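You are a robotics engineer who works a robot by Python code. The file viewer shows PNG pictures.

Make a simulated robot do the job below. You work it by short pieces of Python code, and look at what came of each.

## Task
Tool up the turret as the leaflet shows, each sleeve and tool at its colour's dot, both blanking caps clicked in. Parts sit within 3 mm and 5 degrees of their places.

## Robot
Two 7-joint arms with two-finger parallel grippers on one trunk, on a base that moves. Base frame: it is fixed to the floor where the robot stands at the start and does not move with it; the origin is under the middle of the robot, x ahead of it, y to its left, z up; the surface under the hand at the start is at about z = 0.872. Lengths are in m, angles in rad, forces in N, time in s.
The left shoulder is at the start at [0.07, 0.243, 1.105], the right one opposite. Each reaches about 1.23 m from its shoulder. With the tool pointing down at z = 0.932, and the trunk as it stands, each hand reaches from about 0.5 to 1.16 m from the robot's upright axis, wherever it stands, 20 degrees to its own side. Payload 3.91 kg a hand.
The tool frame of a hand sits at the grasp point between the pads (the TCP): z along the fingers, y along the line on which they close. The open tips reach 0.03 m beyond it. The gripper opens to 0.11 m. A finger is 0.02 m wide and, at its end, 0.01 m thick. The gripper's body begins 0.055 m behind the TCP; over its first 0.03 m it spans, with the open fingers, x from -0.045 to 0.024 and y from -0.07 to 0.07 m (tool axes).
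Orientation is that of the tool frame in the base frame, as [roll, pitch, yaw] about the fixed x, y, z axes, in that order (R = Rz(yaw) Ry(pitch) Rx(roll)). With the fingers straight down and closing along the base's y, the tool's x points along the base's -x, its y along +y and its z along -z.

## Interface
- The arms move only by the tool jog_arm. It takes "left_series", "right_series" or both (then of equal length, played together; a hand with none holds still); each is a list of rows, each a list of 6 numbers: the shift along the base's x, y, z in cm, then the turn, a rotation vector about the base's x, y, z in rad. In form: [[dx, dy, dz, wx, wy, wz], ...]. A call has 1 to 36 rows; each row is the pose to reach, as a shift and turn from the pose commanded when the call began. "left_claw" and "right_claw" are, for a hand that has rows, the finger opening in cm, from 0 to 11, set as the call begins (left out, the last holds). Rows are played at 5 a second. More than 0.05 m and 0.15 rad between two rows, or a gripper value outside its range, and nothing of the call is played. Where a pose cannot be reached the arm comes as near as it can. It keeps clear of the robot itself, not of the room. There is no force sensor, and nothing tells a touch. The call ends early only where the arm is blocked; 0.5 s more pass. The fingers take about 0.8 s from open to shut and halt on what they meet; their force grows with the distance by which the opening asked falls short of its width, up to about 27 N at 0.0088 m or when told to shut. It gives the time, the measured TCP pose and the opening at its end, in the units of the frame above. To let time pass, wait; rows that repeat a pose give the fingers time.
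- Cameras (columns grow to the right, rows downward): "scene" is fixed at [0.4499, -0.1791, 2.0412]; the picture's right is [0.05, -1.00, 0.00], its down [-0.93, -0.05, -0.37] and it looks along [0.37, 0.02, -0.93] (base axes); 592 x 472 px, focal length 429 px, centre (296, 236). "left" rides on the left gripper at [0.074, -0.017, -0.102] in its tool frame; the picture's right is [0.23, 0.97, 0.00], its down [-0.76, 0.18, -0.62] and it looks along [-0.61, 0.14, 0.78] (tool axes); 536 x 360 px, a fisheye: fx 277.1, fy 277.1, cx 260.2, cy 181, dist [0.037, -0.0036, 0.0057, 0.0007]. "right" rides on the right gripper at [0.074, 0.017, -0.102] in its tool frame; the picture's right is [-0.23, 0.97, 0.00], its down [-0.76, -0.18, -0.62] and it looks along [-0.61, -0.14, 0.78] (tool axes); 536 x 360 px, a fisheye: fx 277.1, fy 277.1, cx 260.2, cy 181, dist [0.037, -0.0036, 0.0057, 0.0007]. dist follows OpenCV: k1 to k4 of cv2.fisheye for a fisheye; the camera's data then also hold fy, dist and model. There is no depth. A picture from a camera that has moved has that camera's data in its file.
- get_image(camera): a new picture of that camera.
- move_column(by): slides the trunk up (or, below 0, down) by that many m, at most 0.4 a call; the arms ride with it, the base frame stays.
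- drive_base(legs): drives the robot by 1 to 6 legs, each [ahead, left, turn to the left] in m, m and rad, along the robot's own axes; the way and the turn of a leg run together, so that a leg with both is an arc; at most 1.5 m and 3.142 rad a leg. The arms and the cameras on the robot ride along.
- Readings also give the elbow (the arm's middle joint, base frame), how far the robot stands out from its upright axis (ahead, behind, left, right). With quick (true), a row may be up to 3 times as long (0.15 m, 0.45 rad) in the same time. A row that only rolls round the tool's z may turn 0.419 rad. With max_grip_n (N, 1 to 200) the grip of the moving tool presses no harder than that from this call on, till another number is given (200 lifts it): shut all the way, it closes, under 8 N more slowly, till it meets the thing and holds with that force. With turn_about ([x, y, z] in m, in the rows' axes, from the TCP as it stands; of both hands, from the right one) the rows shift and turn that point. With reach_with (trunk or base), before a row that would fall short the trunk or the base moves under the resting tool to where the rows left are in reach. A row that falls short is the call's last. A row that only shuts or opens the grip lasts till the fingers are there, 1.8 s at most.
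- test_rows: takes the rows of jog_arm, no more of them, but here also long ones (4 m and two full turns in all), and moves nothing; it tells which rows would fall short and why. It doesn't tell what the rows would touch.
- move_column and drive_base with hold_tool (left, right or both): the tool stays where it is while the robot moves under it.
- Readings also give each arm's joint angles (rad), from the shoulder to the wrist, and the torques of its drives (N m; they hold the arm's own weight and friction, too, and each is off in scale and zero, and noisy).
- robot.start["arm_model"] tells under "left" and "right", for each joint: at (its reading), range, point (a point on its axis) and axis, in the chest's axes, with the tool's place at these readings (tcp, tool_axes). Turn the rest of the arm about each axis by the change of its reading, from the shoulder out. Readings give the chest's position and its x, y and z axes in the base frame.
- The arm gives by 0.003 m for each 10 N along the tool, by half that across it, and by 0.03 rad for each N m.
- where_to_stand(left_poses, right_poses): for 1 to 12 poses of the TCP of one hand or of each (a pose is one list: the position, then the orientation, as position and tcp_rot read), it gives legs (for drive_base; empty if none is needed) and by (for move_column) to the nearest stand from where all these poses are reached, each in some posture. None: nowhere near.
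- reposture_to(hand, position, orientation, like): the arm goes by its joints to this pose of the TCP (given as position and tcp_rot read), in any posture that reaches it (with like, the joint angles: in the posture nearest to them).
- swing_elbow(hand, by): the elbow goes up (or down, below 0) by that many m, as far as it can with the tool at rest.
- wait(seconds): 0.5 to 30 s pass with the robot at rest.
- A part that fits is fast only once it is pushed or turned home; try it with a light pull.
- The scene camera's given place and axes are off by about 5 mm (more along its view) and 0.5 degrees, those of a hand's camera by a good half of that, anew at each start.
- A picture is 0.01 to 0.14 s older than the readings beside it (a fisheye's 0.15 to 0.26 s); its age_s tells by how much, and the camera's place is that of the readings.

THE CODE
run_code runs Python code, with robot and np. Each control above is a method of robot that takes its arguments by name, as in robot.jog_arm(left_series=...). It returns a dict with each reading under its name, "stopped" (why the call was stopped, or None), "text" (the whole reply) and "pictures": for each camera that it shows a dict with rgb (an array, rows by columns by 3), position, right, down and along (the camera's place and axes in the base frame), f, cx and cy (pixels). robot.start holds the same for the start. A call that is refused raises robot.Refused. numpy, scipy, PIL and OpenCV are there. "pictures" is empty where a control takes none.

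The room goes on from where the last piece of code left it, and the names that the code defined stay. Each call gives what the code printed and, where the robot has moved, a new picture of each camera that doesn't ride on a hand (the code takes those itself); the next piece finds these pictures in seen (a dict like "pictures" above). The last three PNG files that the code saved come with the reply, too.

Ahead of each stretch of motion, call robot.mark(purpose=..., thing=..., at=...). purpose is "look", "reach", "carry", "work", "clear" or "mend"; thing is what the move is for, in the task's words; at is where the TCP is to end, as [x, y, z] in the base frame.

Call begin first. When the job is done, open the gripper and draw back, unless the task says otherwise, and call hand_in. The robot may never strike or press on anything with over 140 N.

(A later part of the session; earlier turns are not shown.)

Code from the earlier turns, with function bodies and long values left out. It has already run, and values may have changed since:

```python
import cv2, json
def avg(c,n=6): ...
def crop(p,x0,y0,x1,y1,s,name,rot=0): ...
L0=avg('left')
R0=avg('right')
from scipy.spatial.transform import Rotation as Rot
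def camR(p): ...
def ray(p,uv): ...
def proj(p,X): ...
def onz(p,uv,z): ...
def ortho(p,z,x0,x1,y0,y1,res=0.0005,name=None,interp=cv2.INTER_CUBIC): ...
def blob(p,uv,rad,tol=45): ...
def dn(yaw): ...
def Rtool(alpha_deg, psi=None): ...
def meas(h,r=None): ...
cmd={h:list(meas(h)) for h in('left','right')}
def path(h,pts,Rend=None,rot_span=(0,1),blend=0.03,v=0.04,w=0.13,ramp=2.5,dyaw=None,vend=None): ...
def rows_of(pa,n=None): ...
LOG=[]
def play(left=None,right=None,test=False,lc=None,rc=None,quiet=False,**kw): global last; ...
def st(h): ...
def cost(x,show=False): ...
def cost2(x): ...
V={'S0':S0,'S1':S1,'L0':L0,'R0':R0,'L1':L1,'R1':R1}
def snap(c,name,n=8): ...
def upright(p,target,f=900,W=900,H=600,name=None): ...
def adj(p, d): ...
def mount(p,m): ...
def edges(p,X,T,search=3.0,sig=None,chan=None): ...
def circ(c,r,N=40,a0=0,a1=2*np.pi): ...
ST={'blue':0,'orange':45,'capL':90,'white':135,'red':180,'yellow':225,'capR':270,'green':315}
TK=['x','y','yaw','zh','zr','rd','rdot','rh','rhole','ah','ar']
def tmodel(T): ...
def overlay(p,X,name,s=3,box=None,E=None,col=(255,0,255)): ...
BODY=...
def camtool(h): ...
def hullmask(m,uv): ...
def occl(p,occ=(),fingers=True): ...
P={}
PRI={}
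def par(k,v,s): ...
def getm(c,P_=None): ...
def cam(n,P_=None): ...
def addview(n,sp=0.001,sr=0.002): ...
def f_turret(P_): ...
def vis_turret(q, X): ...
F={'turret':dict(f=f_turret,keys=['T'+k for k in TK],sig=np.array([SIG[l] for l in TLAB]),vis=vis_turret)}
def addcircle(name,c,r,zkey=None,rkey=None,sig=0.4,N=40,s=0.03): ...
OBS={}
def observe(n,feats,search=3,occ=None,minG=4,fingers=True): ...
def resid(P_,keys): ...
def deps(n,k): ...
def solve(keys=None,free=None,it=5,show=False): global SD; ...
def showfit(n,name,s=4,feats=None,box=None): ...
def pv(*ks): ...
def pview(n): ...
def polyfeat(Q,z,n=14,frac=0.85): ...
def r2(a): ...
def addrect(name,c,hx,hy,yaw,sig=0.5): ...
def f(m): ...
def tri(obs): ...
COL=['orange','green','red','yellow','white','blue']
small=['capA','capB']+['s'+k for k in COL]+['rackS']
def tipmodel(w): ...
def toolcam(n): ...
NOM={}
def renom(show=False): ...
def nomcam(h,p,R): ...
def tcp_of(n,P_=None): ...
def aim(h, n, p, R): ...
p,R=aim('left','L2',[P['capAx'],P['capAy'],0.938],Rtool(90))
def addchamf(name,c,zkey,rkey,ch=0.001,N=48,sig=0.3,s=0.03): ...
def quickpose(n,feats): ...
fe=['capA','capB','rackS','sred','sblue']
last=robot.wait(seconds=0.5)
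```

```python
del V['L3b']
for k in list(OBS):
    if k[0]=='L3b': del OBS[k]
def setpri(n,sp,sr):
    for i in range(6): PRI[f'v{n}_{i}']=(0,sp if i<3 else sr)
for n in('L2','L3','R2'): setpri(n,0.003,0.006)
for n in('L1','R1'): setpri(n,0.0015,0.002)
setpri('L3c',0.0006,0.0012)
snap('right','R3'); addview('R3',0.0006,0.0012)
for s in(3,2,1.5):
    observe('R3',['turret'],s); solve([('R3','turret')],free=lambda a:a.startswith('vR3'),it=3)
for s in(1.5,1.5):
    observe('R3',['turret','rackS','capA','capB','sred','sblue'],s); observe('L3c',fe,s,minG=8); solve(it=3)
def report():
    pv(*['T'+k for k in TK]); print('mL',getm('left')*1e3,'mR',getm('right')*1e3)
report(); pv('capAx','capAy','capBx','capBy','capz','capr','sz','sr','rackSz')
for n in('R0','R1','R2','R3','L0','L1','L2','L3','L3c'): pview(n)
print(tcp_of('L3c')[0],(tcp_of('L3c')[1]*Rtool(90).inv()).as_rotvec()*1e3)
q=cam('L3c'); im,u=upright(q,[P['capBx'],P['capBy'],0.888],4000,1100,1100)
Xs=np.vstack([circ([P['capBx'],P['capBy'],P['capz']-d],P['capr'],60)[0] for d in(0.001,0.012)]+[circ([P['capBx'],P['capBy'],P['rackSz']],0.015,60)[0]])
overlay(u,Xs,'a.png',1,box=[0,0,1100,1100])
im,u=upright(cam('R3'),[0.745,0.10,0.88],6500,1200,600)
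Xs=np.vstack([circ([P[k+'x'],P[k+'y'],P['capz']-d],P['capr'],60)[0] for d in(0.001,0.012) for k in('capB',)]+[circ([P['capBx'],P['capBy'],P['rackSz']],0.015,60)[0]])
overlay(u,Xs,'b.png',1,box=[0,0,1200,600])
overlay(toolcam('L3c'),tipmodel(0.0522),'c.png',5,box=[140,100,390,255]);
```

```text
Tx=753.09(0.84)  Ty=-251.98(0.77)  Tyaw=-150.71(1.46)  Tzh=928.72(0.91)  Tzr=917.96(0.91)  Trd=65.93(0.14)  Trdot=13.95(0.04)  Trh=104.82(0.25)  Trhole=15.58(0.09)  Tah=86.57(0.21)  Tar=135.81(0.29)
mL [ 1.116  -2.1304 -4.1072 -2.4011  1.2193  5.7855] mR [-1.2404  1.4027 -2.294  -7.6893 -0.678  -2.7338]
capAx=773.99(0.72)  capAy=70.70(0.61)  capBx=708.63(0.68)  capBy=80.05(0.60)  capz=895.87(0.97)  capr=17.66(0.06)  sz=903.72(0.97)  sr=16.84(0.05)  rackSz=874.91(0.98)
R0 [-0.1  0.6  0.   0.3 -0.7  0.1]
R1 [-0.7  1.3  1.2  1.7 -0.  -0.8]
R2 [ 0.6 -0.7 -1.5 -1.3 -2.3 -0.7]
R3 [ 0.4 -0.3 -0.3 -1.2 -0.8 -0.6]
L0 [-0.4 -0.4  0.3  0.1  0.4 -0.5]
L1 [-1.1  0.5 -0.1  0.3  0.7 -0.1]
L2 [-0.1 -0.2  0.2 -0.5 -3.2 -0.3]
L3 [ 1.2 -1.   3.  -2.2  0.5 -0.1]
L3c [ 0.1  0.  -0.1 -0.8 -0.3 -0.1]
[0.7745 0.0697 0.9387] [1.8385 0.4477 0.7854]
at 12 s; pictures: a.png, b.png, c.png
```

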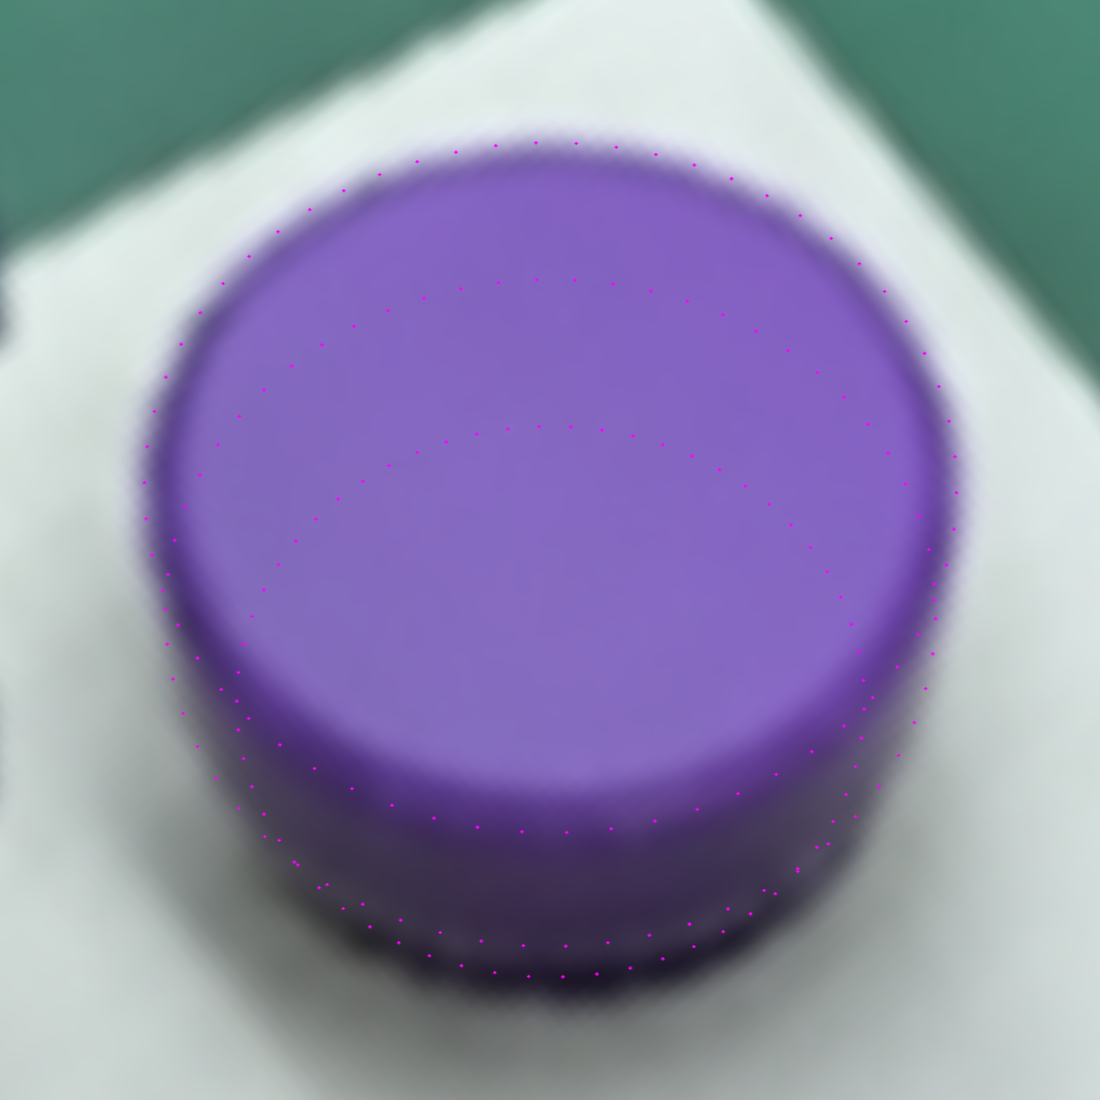

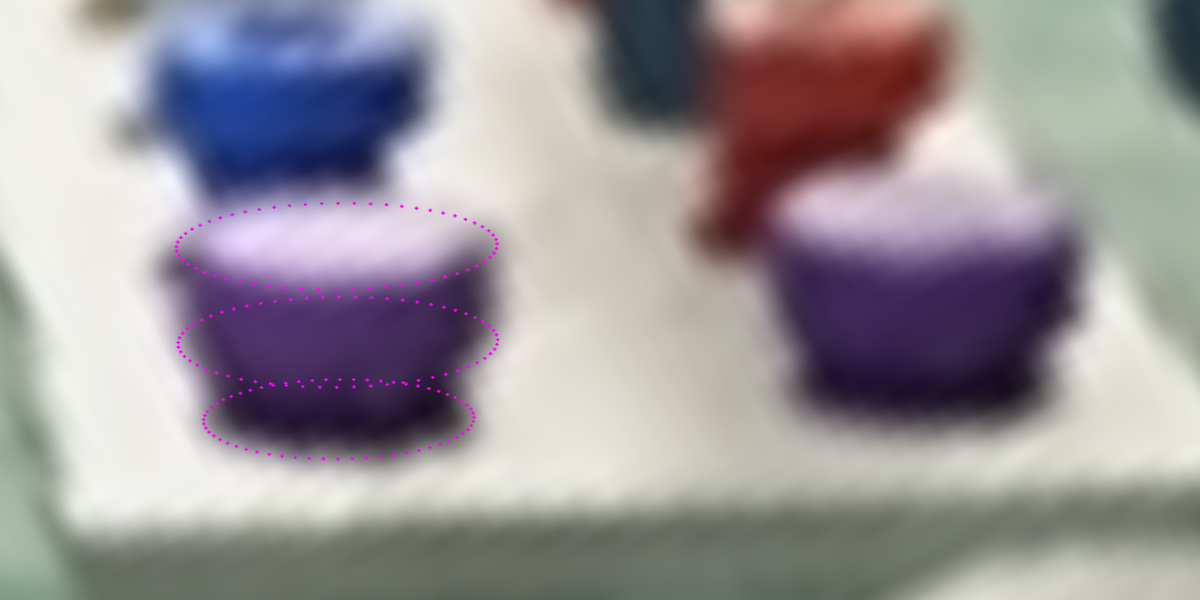

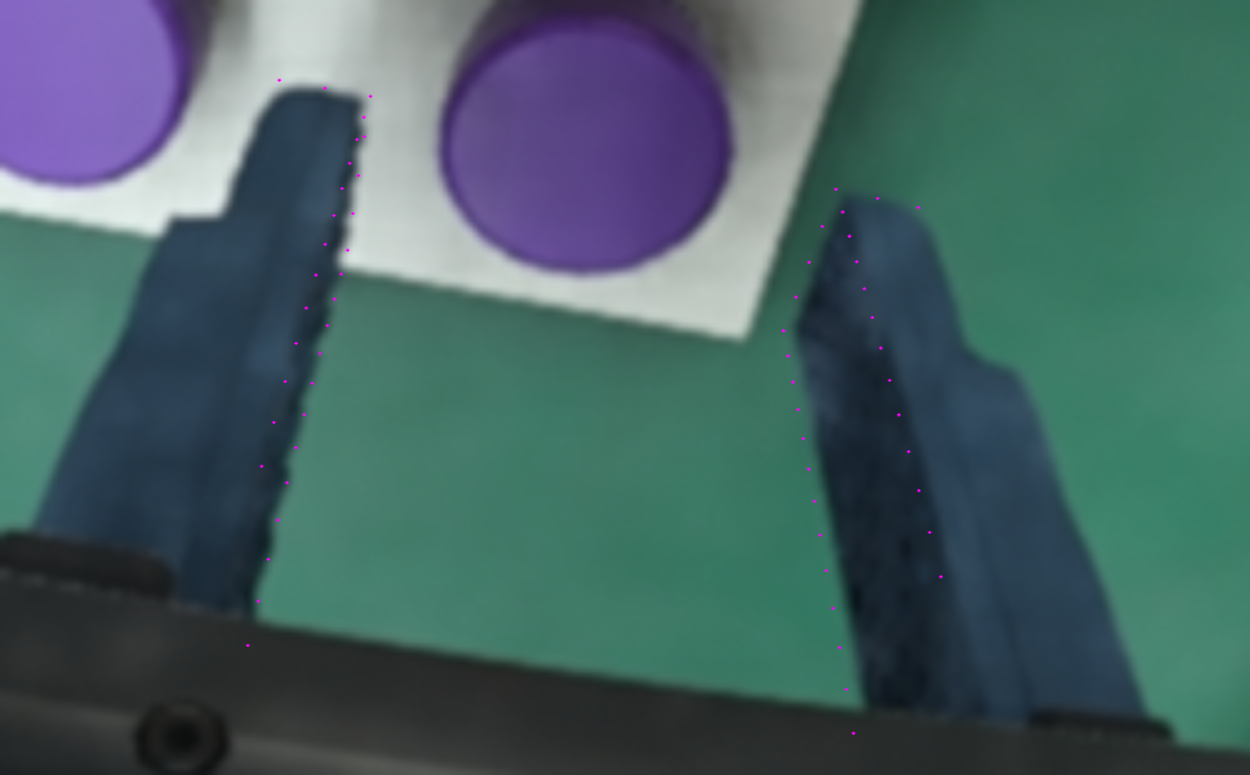

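```python
def hold(h,n=1): return np.zeros((n,6))
def grip(h,cm,**kw):
    return play(**{h:hold(h),('lc' if h=='left' else 'rc'):cm},**kw)
def settle():
    global last
    last=robot.wait(seconds=0.5)
p,R=aim('left','L3c',[P['capAx'],P['capAy'],P['capz']+0.03-0.009],Rtool(90))
play(path('left',[p],R,v=0.012))
grip('left',0)
snap('left','L4'); addview('L4',0.0006,0.0012)
crop(V['L4'],110,20,390,250,5,'a.png')
snap('right','R4'); addview('R4'); 
for i in range(6): P[f'vR4_{i}']=P[f'vR3_{i}']
upright(cam('R4'),[0.745,0.08,0.89],6500,1200,700,'b.png');
```

```text
left t 12.8 pos [0.7746 0.0709 0.9155] err mm [-2.  -0.7  2.3] rot mrad [5.2 2.3 4.2] w 0.0522 
   q [1.496, 0.785, -1.468, 2.14, 1.548, -1.641, -0.374] tau [32.32, 0.55, 15.57, -0.64, 0.13, 0.17, 0.05] chest z 1.1024
left t 13.6 pos [0.7765 0.0728 0.9169] err mm [-0.1  1.2  3.7] rot mrad [0.6 5.  3.2] w 0.0347 
   q [1.496, 0.787, -1.464, 2.138, 1.553, -1.639, -0.375] tau [31.63, 0.74, 15.0, -1.06, 0.12, 0.46, 0.2] chest z 1.1024
at 14 s; pictures: scene, a.png, b.png
```

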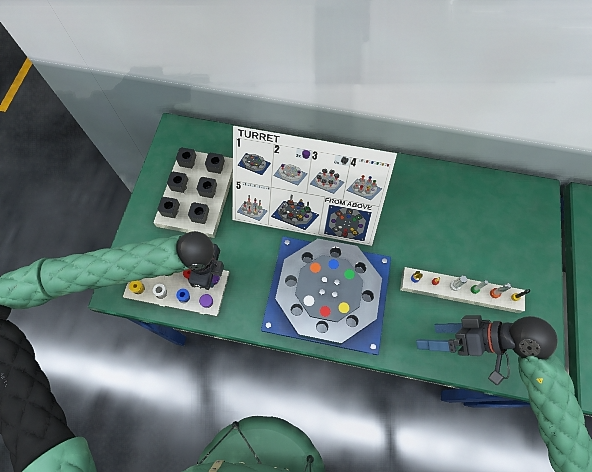

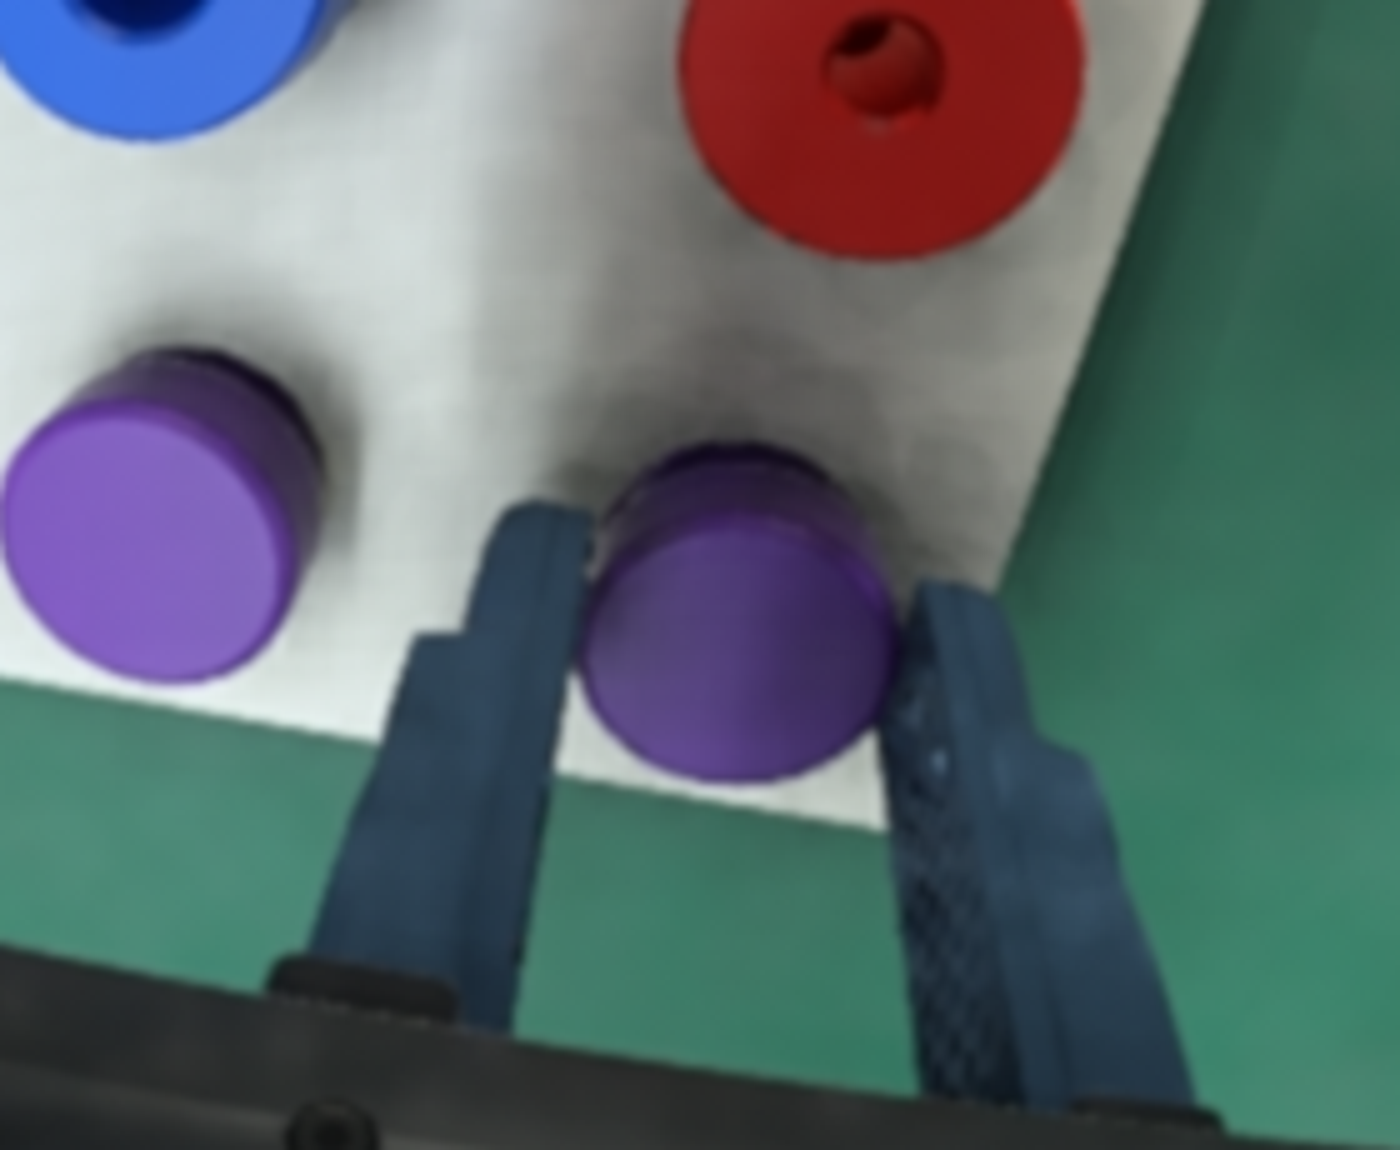

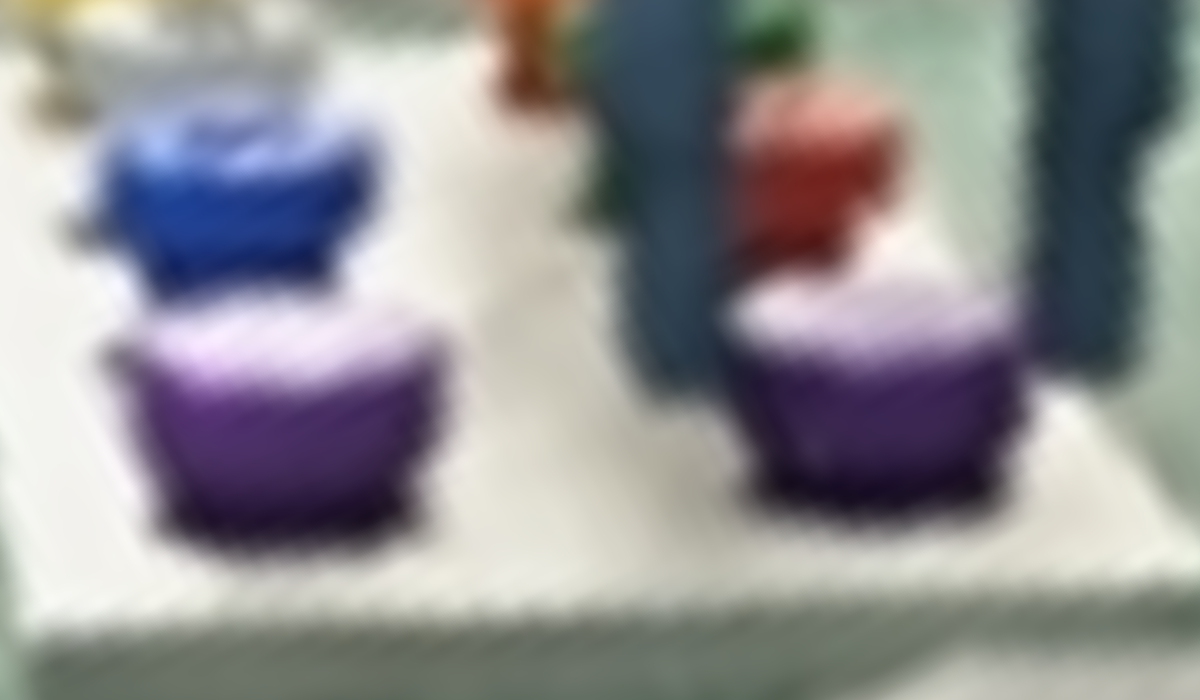

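```python
def cyl(c,r,z0,z1,N=16): return np.r_[circ([c[0],c[1],z0],r,N)[0],circ([c[0],c[1],z1],r,N)[0]]
V['L4']['occ']=[cyl([P['capAx'],P['capAy']],0.02,0.875,0.897)]
quickpose('L4',['capB','rackS','sred','sblue']); pview('L4')
print('reading',V['L4']['tcp'],'cmd',V['L4']['cmd'][0],(tcp_of('L4')[1]*Rtool(90).inv()).as_rotvec()*1e3)
addchamf('capA2',[P['capAx'],P['capAy']],'capz','capr')
for s in(4,2,1.5):
    observe('L4',['capA2'],s,occ=[],fingers=False); solve([('L4','capA2')],free=lambda a:a.startswith('capA2'),it=3)
pv('capA2x','capA2y','capAx','capAy')
pt,Rt=tcp_of('L4'); print('in tool',Rt.inv().apply([P['capA2x'],P['capA2y'],P['capz']]-pt)*1e3)
showfit('L4','a.png',5,box=[90,0,390,210])
print(LOG[-2][1]['text']);print(last['text'])
```

```text
L4 given [0.7696 0.1461 1.0201] age 0.219 fit tcp [0.7748 0.0715 0.9184]
L4 [-0.4  1.5 -0.  -0.6  0.3 -0.8]
reading [0.7765 0.0728 0.9169] cmd [0.7766 0.0716 0.9132] [-3.9775  3.9133  2.0589]
capA2x=774.72(0.10)  capA2y=70.18(0.10)  capAx=773.99(0.00)  capAy=70.70(0.00)
in tool [-1.2474  0.1733 22.51  ]
time_s: 12.8
left_position: [0.7746, 0.0709, 0.9155]
left_tcp_rot: [-3.14, -0.002, 1.425]
left_width: 0.0522
left_joint angles: [1.496, 0.785, -1.468, 2.14, 1.548, -1.641, -0.374]
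left_joint torques: [32.32, 0.55, 15.57, -0.64, 0.13, 0.17, 0.05]
left_elbow: [0.6211, 0.5491, 1.0738]
right_position: [0.6212, -0.4999, 1.0397]
right_tcp_rot: [2.289, 0.407, -2.903]
right_width: 0.11
right_joint angles: [2.686, 1.913, -2.34, 2.234, -0.878, 1.449, -2.99]
right_joint torques: [17.52, -27.01, 18.43, 1.53, 0.63, -0.41, 0.46]
right_elbow: [0.1731, -0.8135, 0.9505]
left joints allow a turn about the tool's z of: [2.618, -3.316]
trunk travel left (down, up): [-0.55, 0.39]
robot x, y, heading: [0.146, -0.0506, 0.008]
stands out: [0.689, 0.27, 0.679, 0.852]
chest position: [0.1535, -0.0534, 1.1024]
chest axes: [[1.0, 0.0049, -0.0065], [-0.0049, 1.0, 0.0024], [0.0065, -0.0024, 1.0]]
time_s: 13.6
left_position: [0.7765, 0.0728, 0.9169]
left_tcp_rot: [-3.138, 0.003, 1.424]
left_width: 0.0347
left_joint angles: [1.496, 0.787, -1.464, 2.138, 1.553, -1.639, -0.375]
left_joint torques: [31.63, 0.74, 15.0, -1.06, 0.12, 0.46, 0.2]
left_elbow: [0.6212, 0.5507, 1.0768]
right_position: [0.6212, -0.4996, 1.0398]
right_tcp_rot: [2.289, 0.407, -2.903]
right_width: 0.11
right_joint angles: [2.686, 1.913, -2.342, 2.234, -0.878, 1.449, -2.99]
right_joint torques: [17.97, -27.09, 18.61, 1.0, 0.59, -0.24, 0.33]
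right_elbow: [0.1742, -0.8102, 0.9508]
left joints allow a turn about the tool's z of: [2.618, -3.316]
trunk travel left (down, up): [-0.55, 0.39]
robot x, y, heading: [0.146, -0.0506, 0.008]
stands out: [0.689, 0.27, 0.679, 0.852]
chest position: [0.1534, -0.0531, 1.1024]
chest axes: [[1.0, 0.005, -0.0064], [-0.0049, 1.0, 0.0022], [0.0064, -0.0021, 1.0]]
at 14 s; pictures: a.png
```

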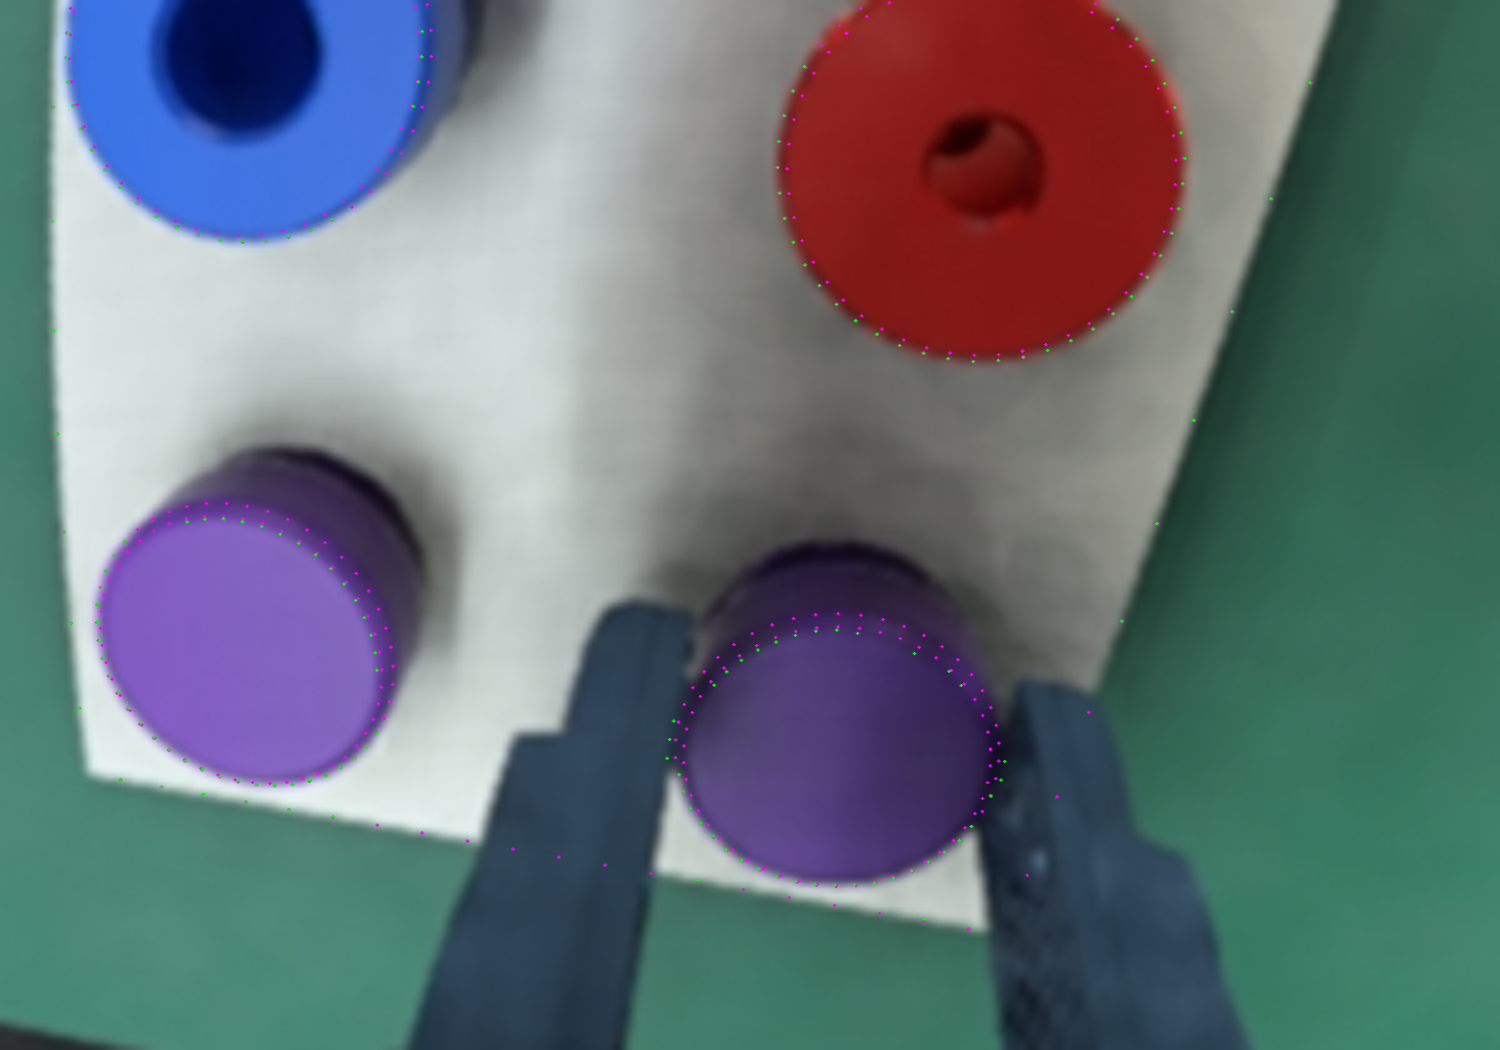

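```python
def hole(k):
    a=np.radians(ST[k])+P['Tyaw']; return np.array([P['Tx']+P['Trh']*np.cos(a),P['Ty']+P['Trh']*np.sin(a),P['Tzr']])
off=np.array([0.002,0.0,-0.004])  # commanded minus true
h=hole('capR'); c0=cmd['left'][0]
tgt=h+[0,0.001,0.068]+off
robot.mark(purpose='carry',thing='first blanking cap',at=list(h+[0,0,0.035]))
pa=path('left',[[c0[0],c0[1],1.02],[tgt[0],tgt[1],1.03],tgt],blend=[0.06,0.035])
play(pa); settle()
def look(h,n,feats,occ=(),sp=0.001,sr=0.0015,s0=5):
    snap(h,n); addview(n,sp,sr); V[n]['occ']=list(occ)
    for s in(s0,3,2,1.5):
        observe(n,feats,s); solve([(n,k) for k in feats],free=lambda a:a.startswith(f'v{n}_'),it=3)
    pview(n)
def heldocc(h,r,z0,z1,c=(0,0)):
    p,R=meas(h); return p+R.apply(cyl(c,r,z0,z1))
look('left','L5',['turret'],[heldocc('left',0.02,0.02,0.057)])
print(tcp_of('L5')[0],h,(tcp_of('L5')[1]*Rtool(90).inv()).as_rotvec()*1e3)
showfit('L5','a.png',2,box=[0,0,536,300])
snap('right','R5'); addview('R5',0.001,0.0015)
upright(cam('R5'),h+[0,0,0.03],3000,1200,900,'b.png');
```

```text
left t 17.5 pos [ 0.7369 -0.3564  0.9824] err mm [-2.5 -1.8  0.4] rot mrad [-1.7  3.4  1.2] w 0.0347 
   q [1.625, -0.017, -1.48, 1.679, 1.628, -1.644, -0.023] tau [37.02, 1.45, 17.12, -3.27, 0.11, -0.1, 0.12] chest z 1.1029
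L5 [-1.1 -0.2  0.9 -1.   0.5 -1. ]
[ 0.7363 -0.3568  0.9851] [ 0.7374 -0.3556  0.918 ] [-4.7983  2.8342  0.5566]
at 18 s; pictures: scene, a.png, b.png
```

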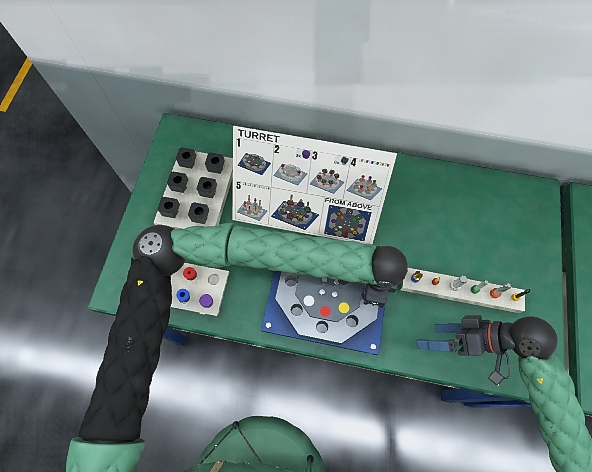

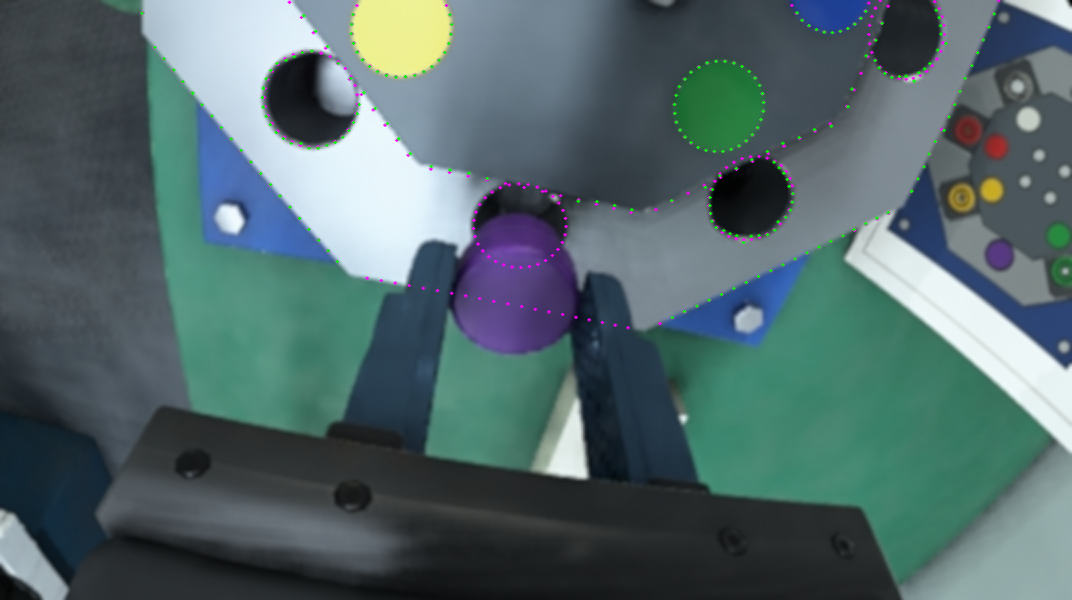

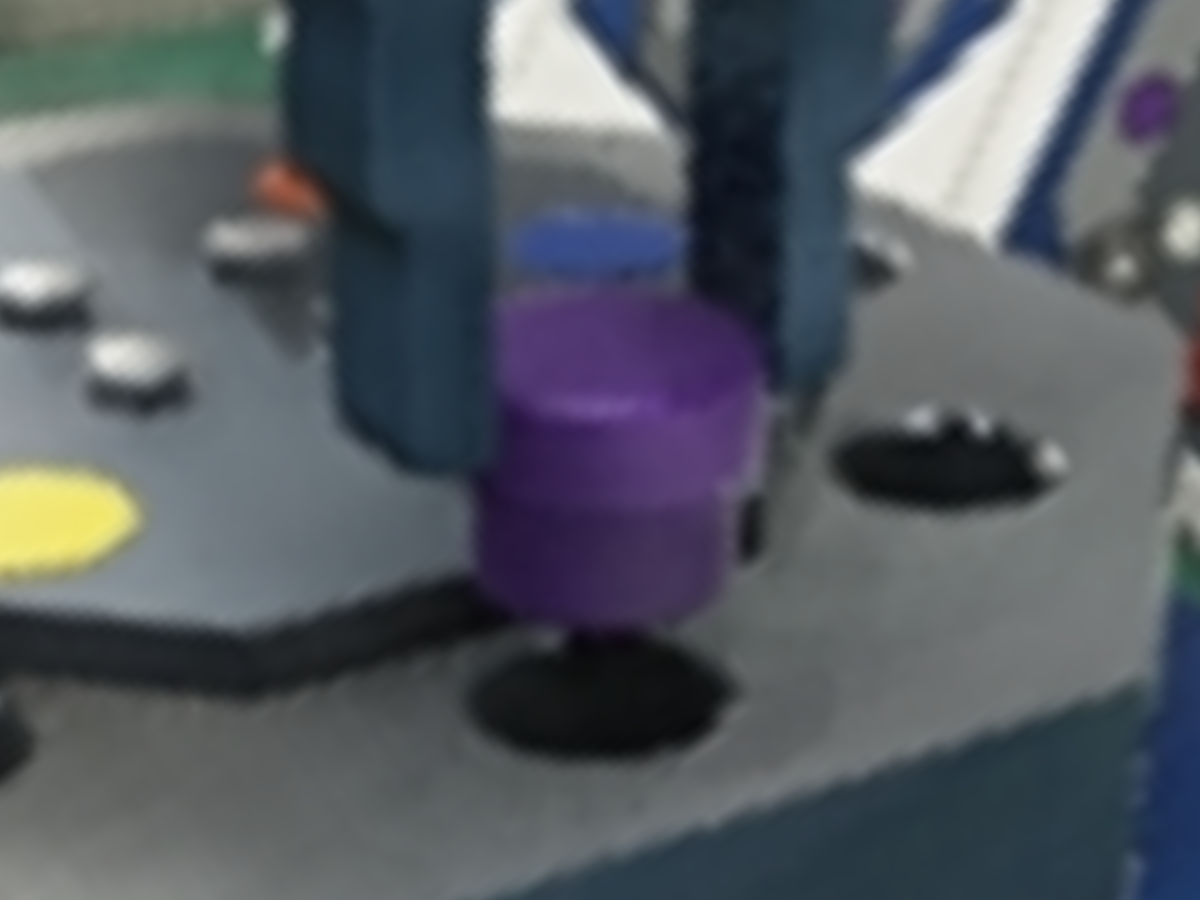

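```python
def val(P_,v): return sum(val(P_,x) for x in v) if isinstance(v,tuple) else (P_[v] if isinstance(v,str) else v)
def keys_in(v): return sum((keys_in(x) for x in v),[]) if isinstance(v,(tuple,list)) else ([v] if isinstance(v,str) else [])
def newpart(name,c,st=0.03,s=0.01,yaw=None):
    for k,v in zip('xyz',c): par(name+k,v,s)
    par(name+'a',0,st); par(name+'b',0,st)
    if yaw is not None: par(name+'c',yaw,0.1)
def ppose(name,P_=None):
    P_=P_ or P; R=Rot.from_rotvec([P_[name+'a'],P_[name+'b'],0])
    if name+'c' in P_: R=R*Rot.from_rotvec([0,0,P_[name+'c']])
    return np.array([P_[name+k] for k in 'xyz']),R
def fingerhulls(p,R,w,m=0.0003):
    out=[]
    for s in(-1,1):
        for seg in(((0.030,0.010,0.009),(0.004,0.0105,0.011)),((0.006,0.0105,0.016),(-0.055,0.013,0.024))):
            out.append(p+R.apply([[x,s*(w/2+y),z] for z,xx,yy in seg for x in(-xx,xx) for y in(-m,yy)]))
    return out
def obs_rev(n,name,cyls,search=2,occ=(),minG=5,N=60,sig=0.35,dil=3):
    # cyls: (depth of top, depth of bottom, radius, top chamfer, bottom chamfer, flags) below the part's origin, top one first
    q=cam(n); c,R=ppose(name); v=R.inv().apply(q['position']-c); az=np.arctan2(v[1],v[0]); dh=np.hypot(v[0],v[1])
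    H,W=q['rgb'].shape[:2]; m=np.zeros((H,W),np.uint8)
    for o in occ: hullmask(m,proj(q,o))
    if q['cam']!='scene': cv2.fillPoly(m,[BODY[q['cam']].astype(np.int32)],1)
    spec=[]; masks=[]
    for (d0,d1,r,ct,cb,fl) in cyls:
        rr=val(P,r); al=np.arccos(min(1,rr/dh)) if dh>rr else 0.0; items=[]
        el=np.arctan2(v[2]+val(P,d0),dh)
        if 't' in fl:
            for a in az+np.linspace(al,2*np.pi-al,N//2): items.append((a,r,-ct if el<np.pi/4 else 0,d0,0 if el<np.pi/4 else ct,0,'c',sig))
        if 'n' in fl:
            for a in az+np.linspace(-al,al,N//2)*0.8: items.append((a,r,-ct,d0,0,0,'c',sig*3))
        if 's' in fl and al>0:
            L=val(P,d1)-val(P,d0)
            for a in(az-al,az+al):
                for f in np.linspace(0.12,0.88,max(4,int(L/0.0012))): items.append((a,r,0,(d0,d1),0,f,'l',sig))
        if 'b' in fl and al>0:
            for a in az+np.linspace(-al,al,N//2)*0.95: items.append((a,r,0,d1,-cb,0,'c',sig*1.5))
        spec+=items; masks+=[cv2.dilate(m,np.ones((dil,dil),np.uint8))]*len(items)
        if 'x' not in fl:
            m=m.copy(); hullmask(m,proj(q,c+R.apply(cyl([0,0],rr,-val(P,d0),-val(P,d1),32))))
    A=np.array([s[0] for s in spec]); isl=np.array([s[6]=='l' for s in spec])
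    def f(P_):
        c,R=ppose(name,P_); rr=np.array([val(P_,s[1])+s[2] for s in spec])
        d=np.array([(val(P_,s[3][0])*(1-s[5])+val(P_,s[3][1])*s[5]) if s[6]=='l' else val(P_,s[3])+s[4] for s in spec])
        T=np.where(isl[:,None],[0,0,1.],np.c_[-np.sin(A),np.cos(A),0*A])
        return c+R.apply(np.c_[rr*np.cos(A),rr*np.sin(A),-d]),R.apply(T)
    k=name+'@'+n; F[k]=dict(f=f,keys=[name+x for x in 'xyzab']+keys_in([list(cy[:3]) for cy in cyls]),sig=np.array([s[7] for s in spec]))
    X,T=f(P); e,nr,g,ok=edges(q,X,T,search); ui=np.clip(np.round(proj(q,X)).astype(int),0,[W-1,H-1])
    ok&=(g>minG)&np.array([mm[v_,u_]==0 for mm,(u_,v_) in zip(masks,ui)])
    OBS[n,k]=(np.where(ok)[0],e[ok],nr[ok]); return (n,k)
def showup(n,target,f,name,W=900,H=800,feats=None,extra=None):
    q=cam(n); im,u=upright(q,target,f,W,H); ks=[k for (m,k) in OBS if m==n and (feats is None or any(k.startswith(x) for x in feats))]
    X=np.vstack([F[k]['f'](P)[0] for k in ks]+([extra] if extra is not None else []))
    E=proj(u,q['position']+ray(q,np.vstack([OBS[n,k][1] for k in ks]))) if ks else None
    return overlay(u,X,name,1,[0,0,W,H],E)
par('capT',0.012,0.003); par('capL',0.028,0.005); par('capS',0.0148,0.002)
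CAP=[(0,'capT','capr',0.001,0.0003,'tnsb'),('capT','capL','capS',0,0.001,'sb')]
pt,Rt=tcp_of('L5'); newpart('hc1',pt+Rt.apply([-0.00125,0.00017,0.0225]))
fh=fingerhulls(pt,Rt,0.0347)
V['R5']['occ']=fh+[cyl(pt,0.02,0.93,0.965),cyl(pt,0.08,1.03,1.2)]
for s in(3,2,1.5):
    observe('R5',['turret'],s); solve([('R5','turret')],free=lambda a:a.startswith('vR5'),it=3)
pview('R5')
for s in(3,2,1.5,1.2):
    ks=[obs_rev('L5','hc1',CAP,s,fh),obs_rev('R5','hc1',CAP,s,fh)]
    solve(ks,free=lambda a:a.startswith('hc1') or a in('capT','capL','capS'),it=3)
pv(*['hc1'+k for k in 'xyzab'],'capT','capL','capS')
c,R=ppose('hc1'); print('in tool',Rt.inv().apply(c-pt)*1e3,'bottom - hole',(c+R.apply([0,0,-P['capL']])-hole('capR'))*1e3)
showup('L5',c-[0,0,0.015],2500,'a.png'); showup('R5',c-[0,0,0.025],3500,'b.png');
```

```text
R5 [ 1.5  1.2  0.1  0.3 -0.9 -0. ]
hc1x=735.85(0.17)  hc1y=-357.05(0.15)  hc1z=963.41(0.18)  hc1a=-38.34(8.93)  hc1b=-29.11(10.70)  capT=12.65(0.29)  capL=28.92(0.35)  capS=14.94(0.15)
in tool [-0.1921 -0.3581 21.6883] bottom - hole [-0.6614 -2.5454 16.5614]
at 18 s; pictures: a.png, b.png
```

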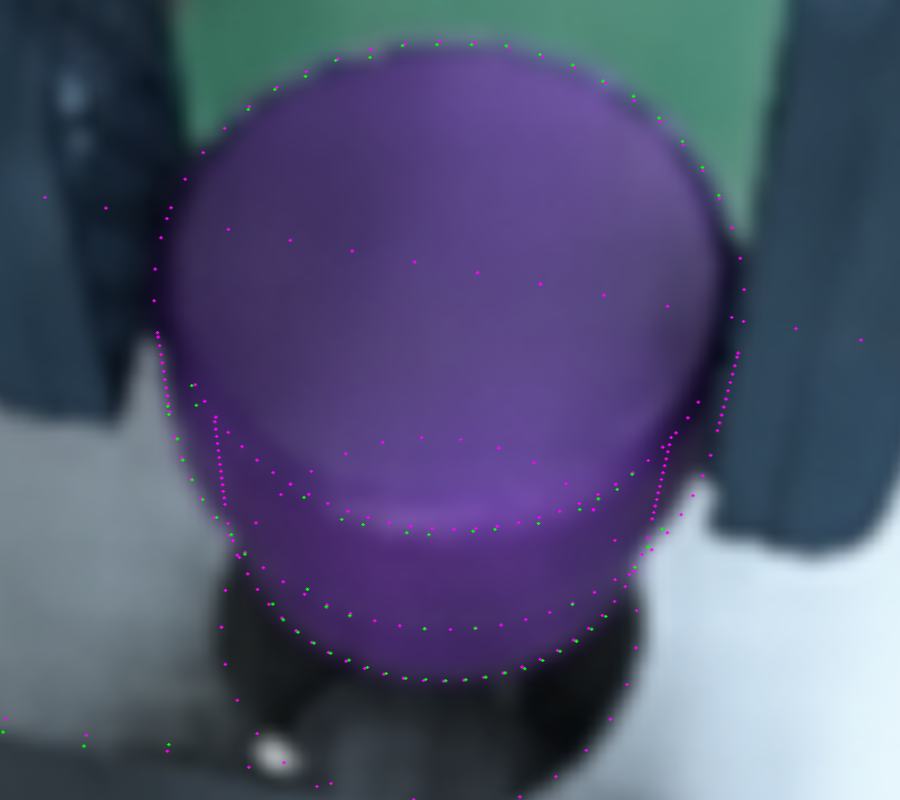

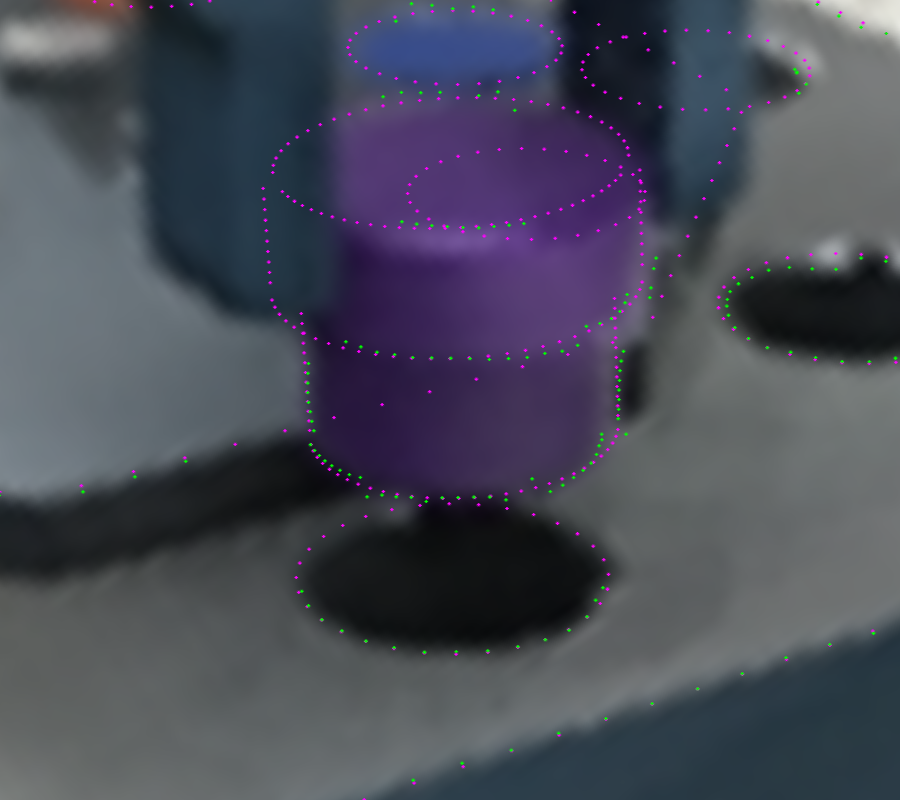

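```python
CAPs=[(0,'capT','capr',0.001,0.0003,'sb'),('capT','capL','capS',0,0.001,'sb')]
def tiltprior(name,Rt,s_y=0.01,s_x=0.003):
    z=Rt.apply([0,0,-1]); a,b=-z[1],z[0]
    y=Rt.apply([0,1,0]); w=abs(y[0])
    PRI[name+'a']=(a,np.hypot(s_y*y[0],s_x*y[1])); PRI[name+'b']=(b,np.hypot(s_y*y[1],s_x*y[0])); P[name+'a']=a;P[name+'b']=b
tiltprior('hc1',Rt)
for s in(2,1.5,1.2):
    ks=[obs_rev('L5','hc1',CAP,s,fh),obs_rev('R5','hc1',CAPs,s,fh)]
    solve(ks,free=lambda a:a.startswith('hc1') or a in('capT','capL','capS'),it=3)
pv(*['hc1'+k for k in 'xyzab'],'capT','capL','capS')
c,R=ppose('hc1'); print('in tool',Rt.inv().apply(c-pt)*1e3,'bottom - hole',(c+R.apply([0,0,-P['capL']])-hole('capR'))*1e3)
showup('R5',c-[0,0,0.025],3500,'b.png',feats=['hc1']);
# joint refit with the new turret views
ks=[k for k in OBS if '@' not in k[1] and k[1]!='capA2']
solve(ks,it=3); report(); pview('L5'); pview('R5')
pt,Rt=tcp_of('L5')
ks=[obs_rev('L5','hc1',CAP,1.5,fh),obs_rev('R5','hc1',CAPs,1.5,fh)]
solve(ks,free=lambda a:a.startswith('hc1') or a in('capT','capL','capS'),it=3)
pv(*['hc1'+k for k in 'xyzab'],'capT','capL','capS')
c,R=ppose('hc1'); print('in tool',Rt.inv().apply(c-pt)*1e3,'bottom - hole',(c+R.apply([0,0,-P['capL']])-hole('capR'))*1e3)
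```

```text
hc1x=736.36(0.10)  hc1y=-357.64(0.15)  hc1z=963.15(0.22)  hc1a=-10.21(7.53)  hc1b=2.41(3.19)  capT=12.61(0.30)  capL=28.52(0.38)  capS=14.91(0.16)
in tool [-0.7031  0.2294 21.9527] bottom - hole [-1.0665 -2.3214 16.6701]
Tx=753.48(0.76)  Ty=-252.26(0.67)  Tyaw=-150.28(1.26)  Tzh=928.51(0.87)  Tzr=917.75(0.87)  Trd=65.97(0.13)  Trdot=13.97(0.03)  Trh=104.87(0.22)  Trhole=15.55(0.08)  Tah=86.39(0.19)  Tar=135.85(0.26)
mL [ 1.1183 -2.0514 -4.123  -3.3478  0.6104  5.8753] mR [-1.6526  1.8216 -1.7351 -7.6544 -0.1173 -2.9778]
L5 [-0.7 -0.4  0.7 -0.7  0.3 -0.4]
R5 [ 1.3  0.9  0.1  0.2 -0.7  0. ]
hc1x=736.75(0.09)  hc1y=-357.88(0.14)  hc1z=962.99(0.22)  hc1a=-14.78(7.26)  hc1b=2.21(3.18)  capT=12.71(0.30)  capL=28.75(0.38)  capS=14.86(0.17)
in tool [-0.8626  0.157  21.8615] bottom - hole [-1.0882 -2.3553 16.4964]
at 18 s; pictures: b.png
```

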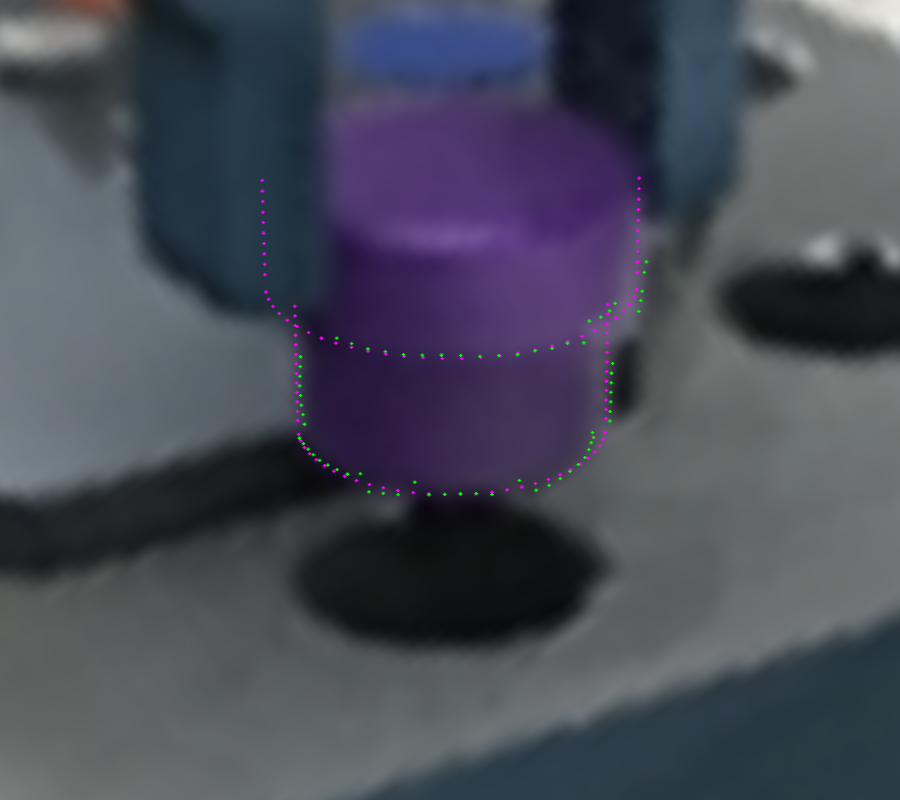

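```python
def plan_part(h,n,name,L,target,yaw=None,gain=1.0):
    pt,Rt=tcp_of(n); c,R=ppose(name); ref=c+R.apply([0,0,-L]); z=R.apply([0,0,1])
    dR=Rot.from_rotvec(gain*np.cross(z,[0,0,1]))
    if yaw is not None: dR=Rot.from_rotvec([0,0,(yaw-P[name+'c']+np.pi)%(2*np.pi)-np.pi])*dR
    return aim(h,n,np.array(target)-dR.apply(ref-pt),dR*Rt)
def rest_rows(pa,extra=1):
    r=rows_of(pa); return np.vstack([r]+[r[-1:]]*extra)
p,R=plan_part('left','L5','hc1',P['capL'],hole('capR')+[0,0,0.003],gain=0.6)
print((p-cmd['left'][0])*1e3)
play(path('left',[p],R,v=0.008)); settle()
def track(h,n,prev,name_prev,name,cyl_own,cyl_side,feats,occ_fn,side=True,extra_occ=()):
    # hand pose from the fixed features, then the held part from both cameras
    pt0,Rt0=tcp_of(prev); c0,R0_=ppose(name_prev); rel=Rt0.inv().apply(c0-pt0); relR=Rt0.inv()*R0_
    look(h,n,feats,[occ_fn(*meas(h))]+list(extra_occ))
    pt,Rt=tcp_of(n); newpart(name,pt+Rt.apply(rel)); z=(Rt*relR).apply([0,0,1]); tiltprior(name,Rt)
    fh=fingerhulls(pt,Rt,last[h+'_width']); o='right' if h=='left' else 'left'; m=o[0].upper()+n[1:]
    if side:
        snap(o,m); addview(m,0.0012,0.0015); V[m]['occ']=fh+[occ_fn(pt,Rt),cyl(pt,0.08,pt[2]+0.05,1.3)]+list(extra_occ)
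        for s in(4,2,1.5):
            observe(m,['turret'],s); solve([(m,'turret')],free=lambda a:a.startswith(f'v{m}_'),it=2)
    for s in(2.5,1.5,1.2):
        ks=[obs_rev(n,name,cyl_own,s,fh)]+([obs_rev(m,name,cyl_side,s,fh)] if side else [])
        solve(ks,free=lambda a:a[:-1]==name,it=3)
    c,R=ppose(name); print(name,'top',c,'tilt',np.round([P[name+'a']*1e3,P[name+'b']*1e3],1),'in tool',Rt.inv().apply(c-pt)*1e3,'tcp',pt,'cmd-true',(cmd[h][0]-pt)*1e3)
    return c,R
capocc=lambda p,R:p+R.apply(cyl((0,0),0.0195,0.02,0.053))
c,R=track('left','L6','L5','hc1','hc2',CAP,CAPs,['turret'],capocc)
print('bottom - hole',(c+R.apply([0,0,-P['capL']])-hole('capR'))*1e3)
showup('L6',c-[0,0,0.015],2500,'a.png',feats=['hc2']); showup('R6',c-[0,0,0.02],3500,'b.png',feats=['hc2']);
```

```text
[  1.021    1.9066 -13.4859]
left t 19.0 pos [ 0.739  -0.3535  0.9707] err mm [-1.4 -0.8  2.2] rot mrad [ 1.4 -3.4  1.2] w 0.0347 
   q [1.614, -0.014, -1.496, 1.684, 1.611, -1.642, -0.023] tau [36.46, 1.04, 16.14, -3.08, 0.11, 0.19, 0.14] chest z 1.1029
L6 [-0.2  0.4  0.4 -0.7 -0.6 -0.6]
hc2 top [ 0.7377 -0.3549  0.9502] tilt [ 3.6 -3.7] in tool [-0.8833 -0.0626 21.7304] tcp [ 0.7378 -0.3542  0.9719] cmd-true [ 2.544   1.4577 -3.4133]
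bottom - hole [0.0533 1.1713 3.6553]
at 20 s; pictures: scene, a.png, b.png
```

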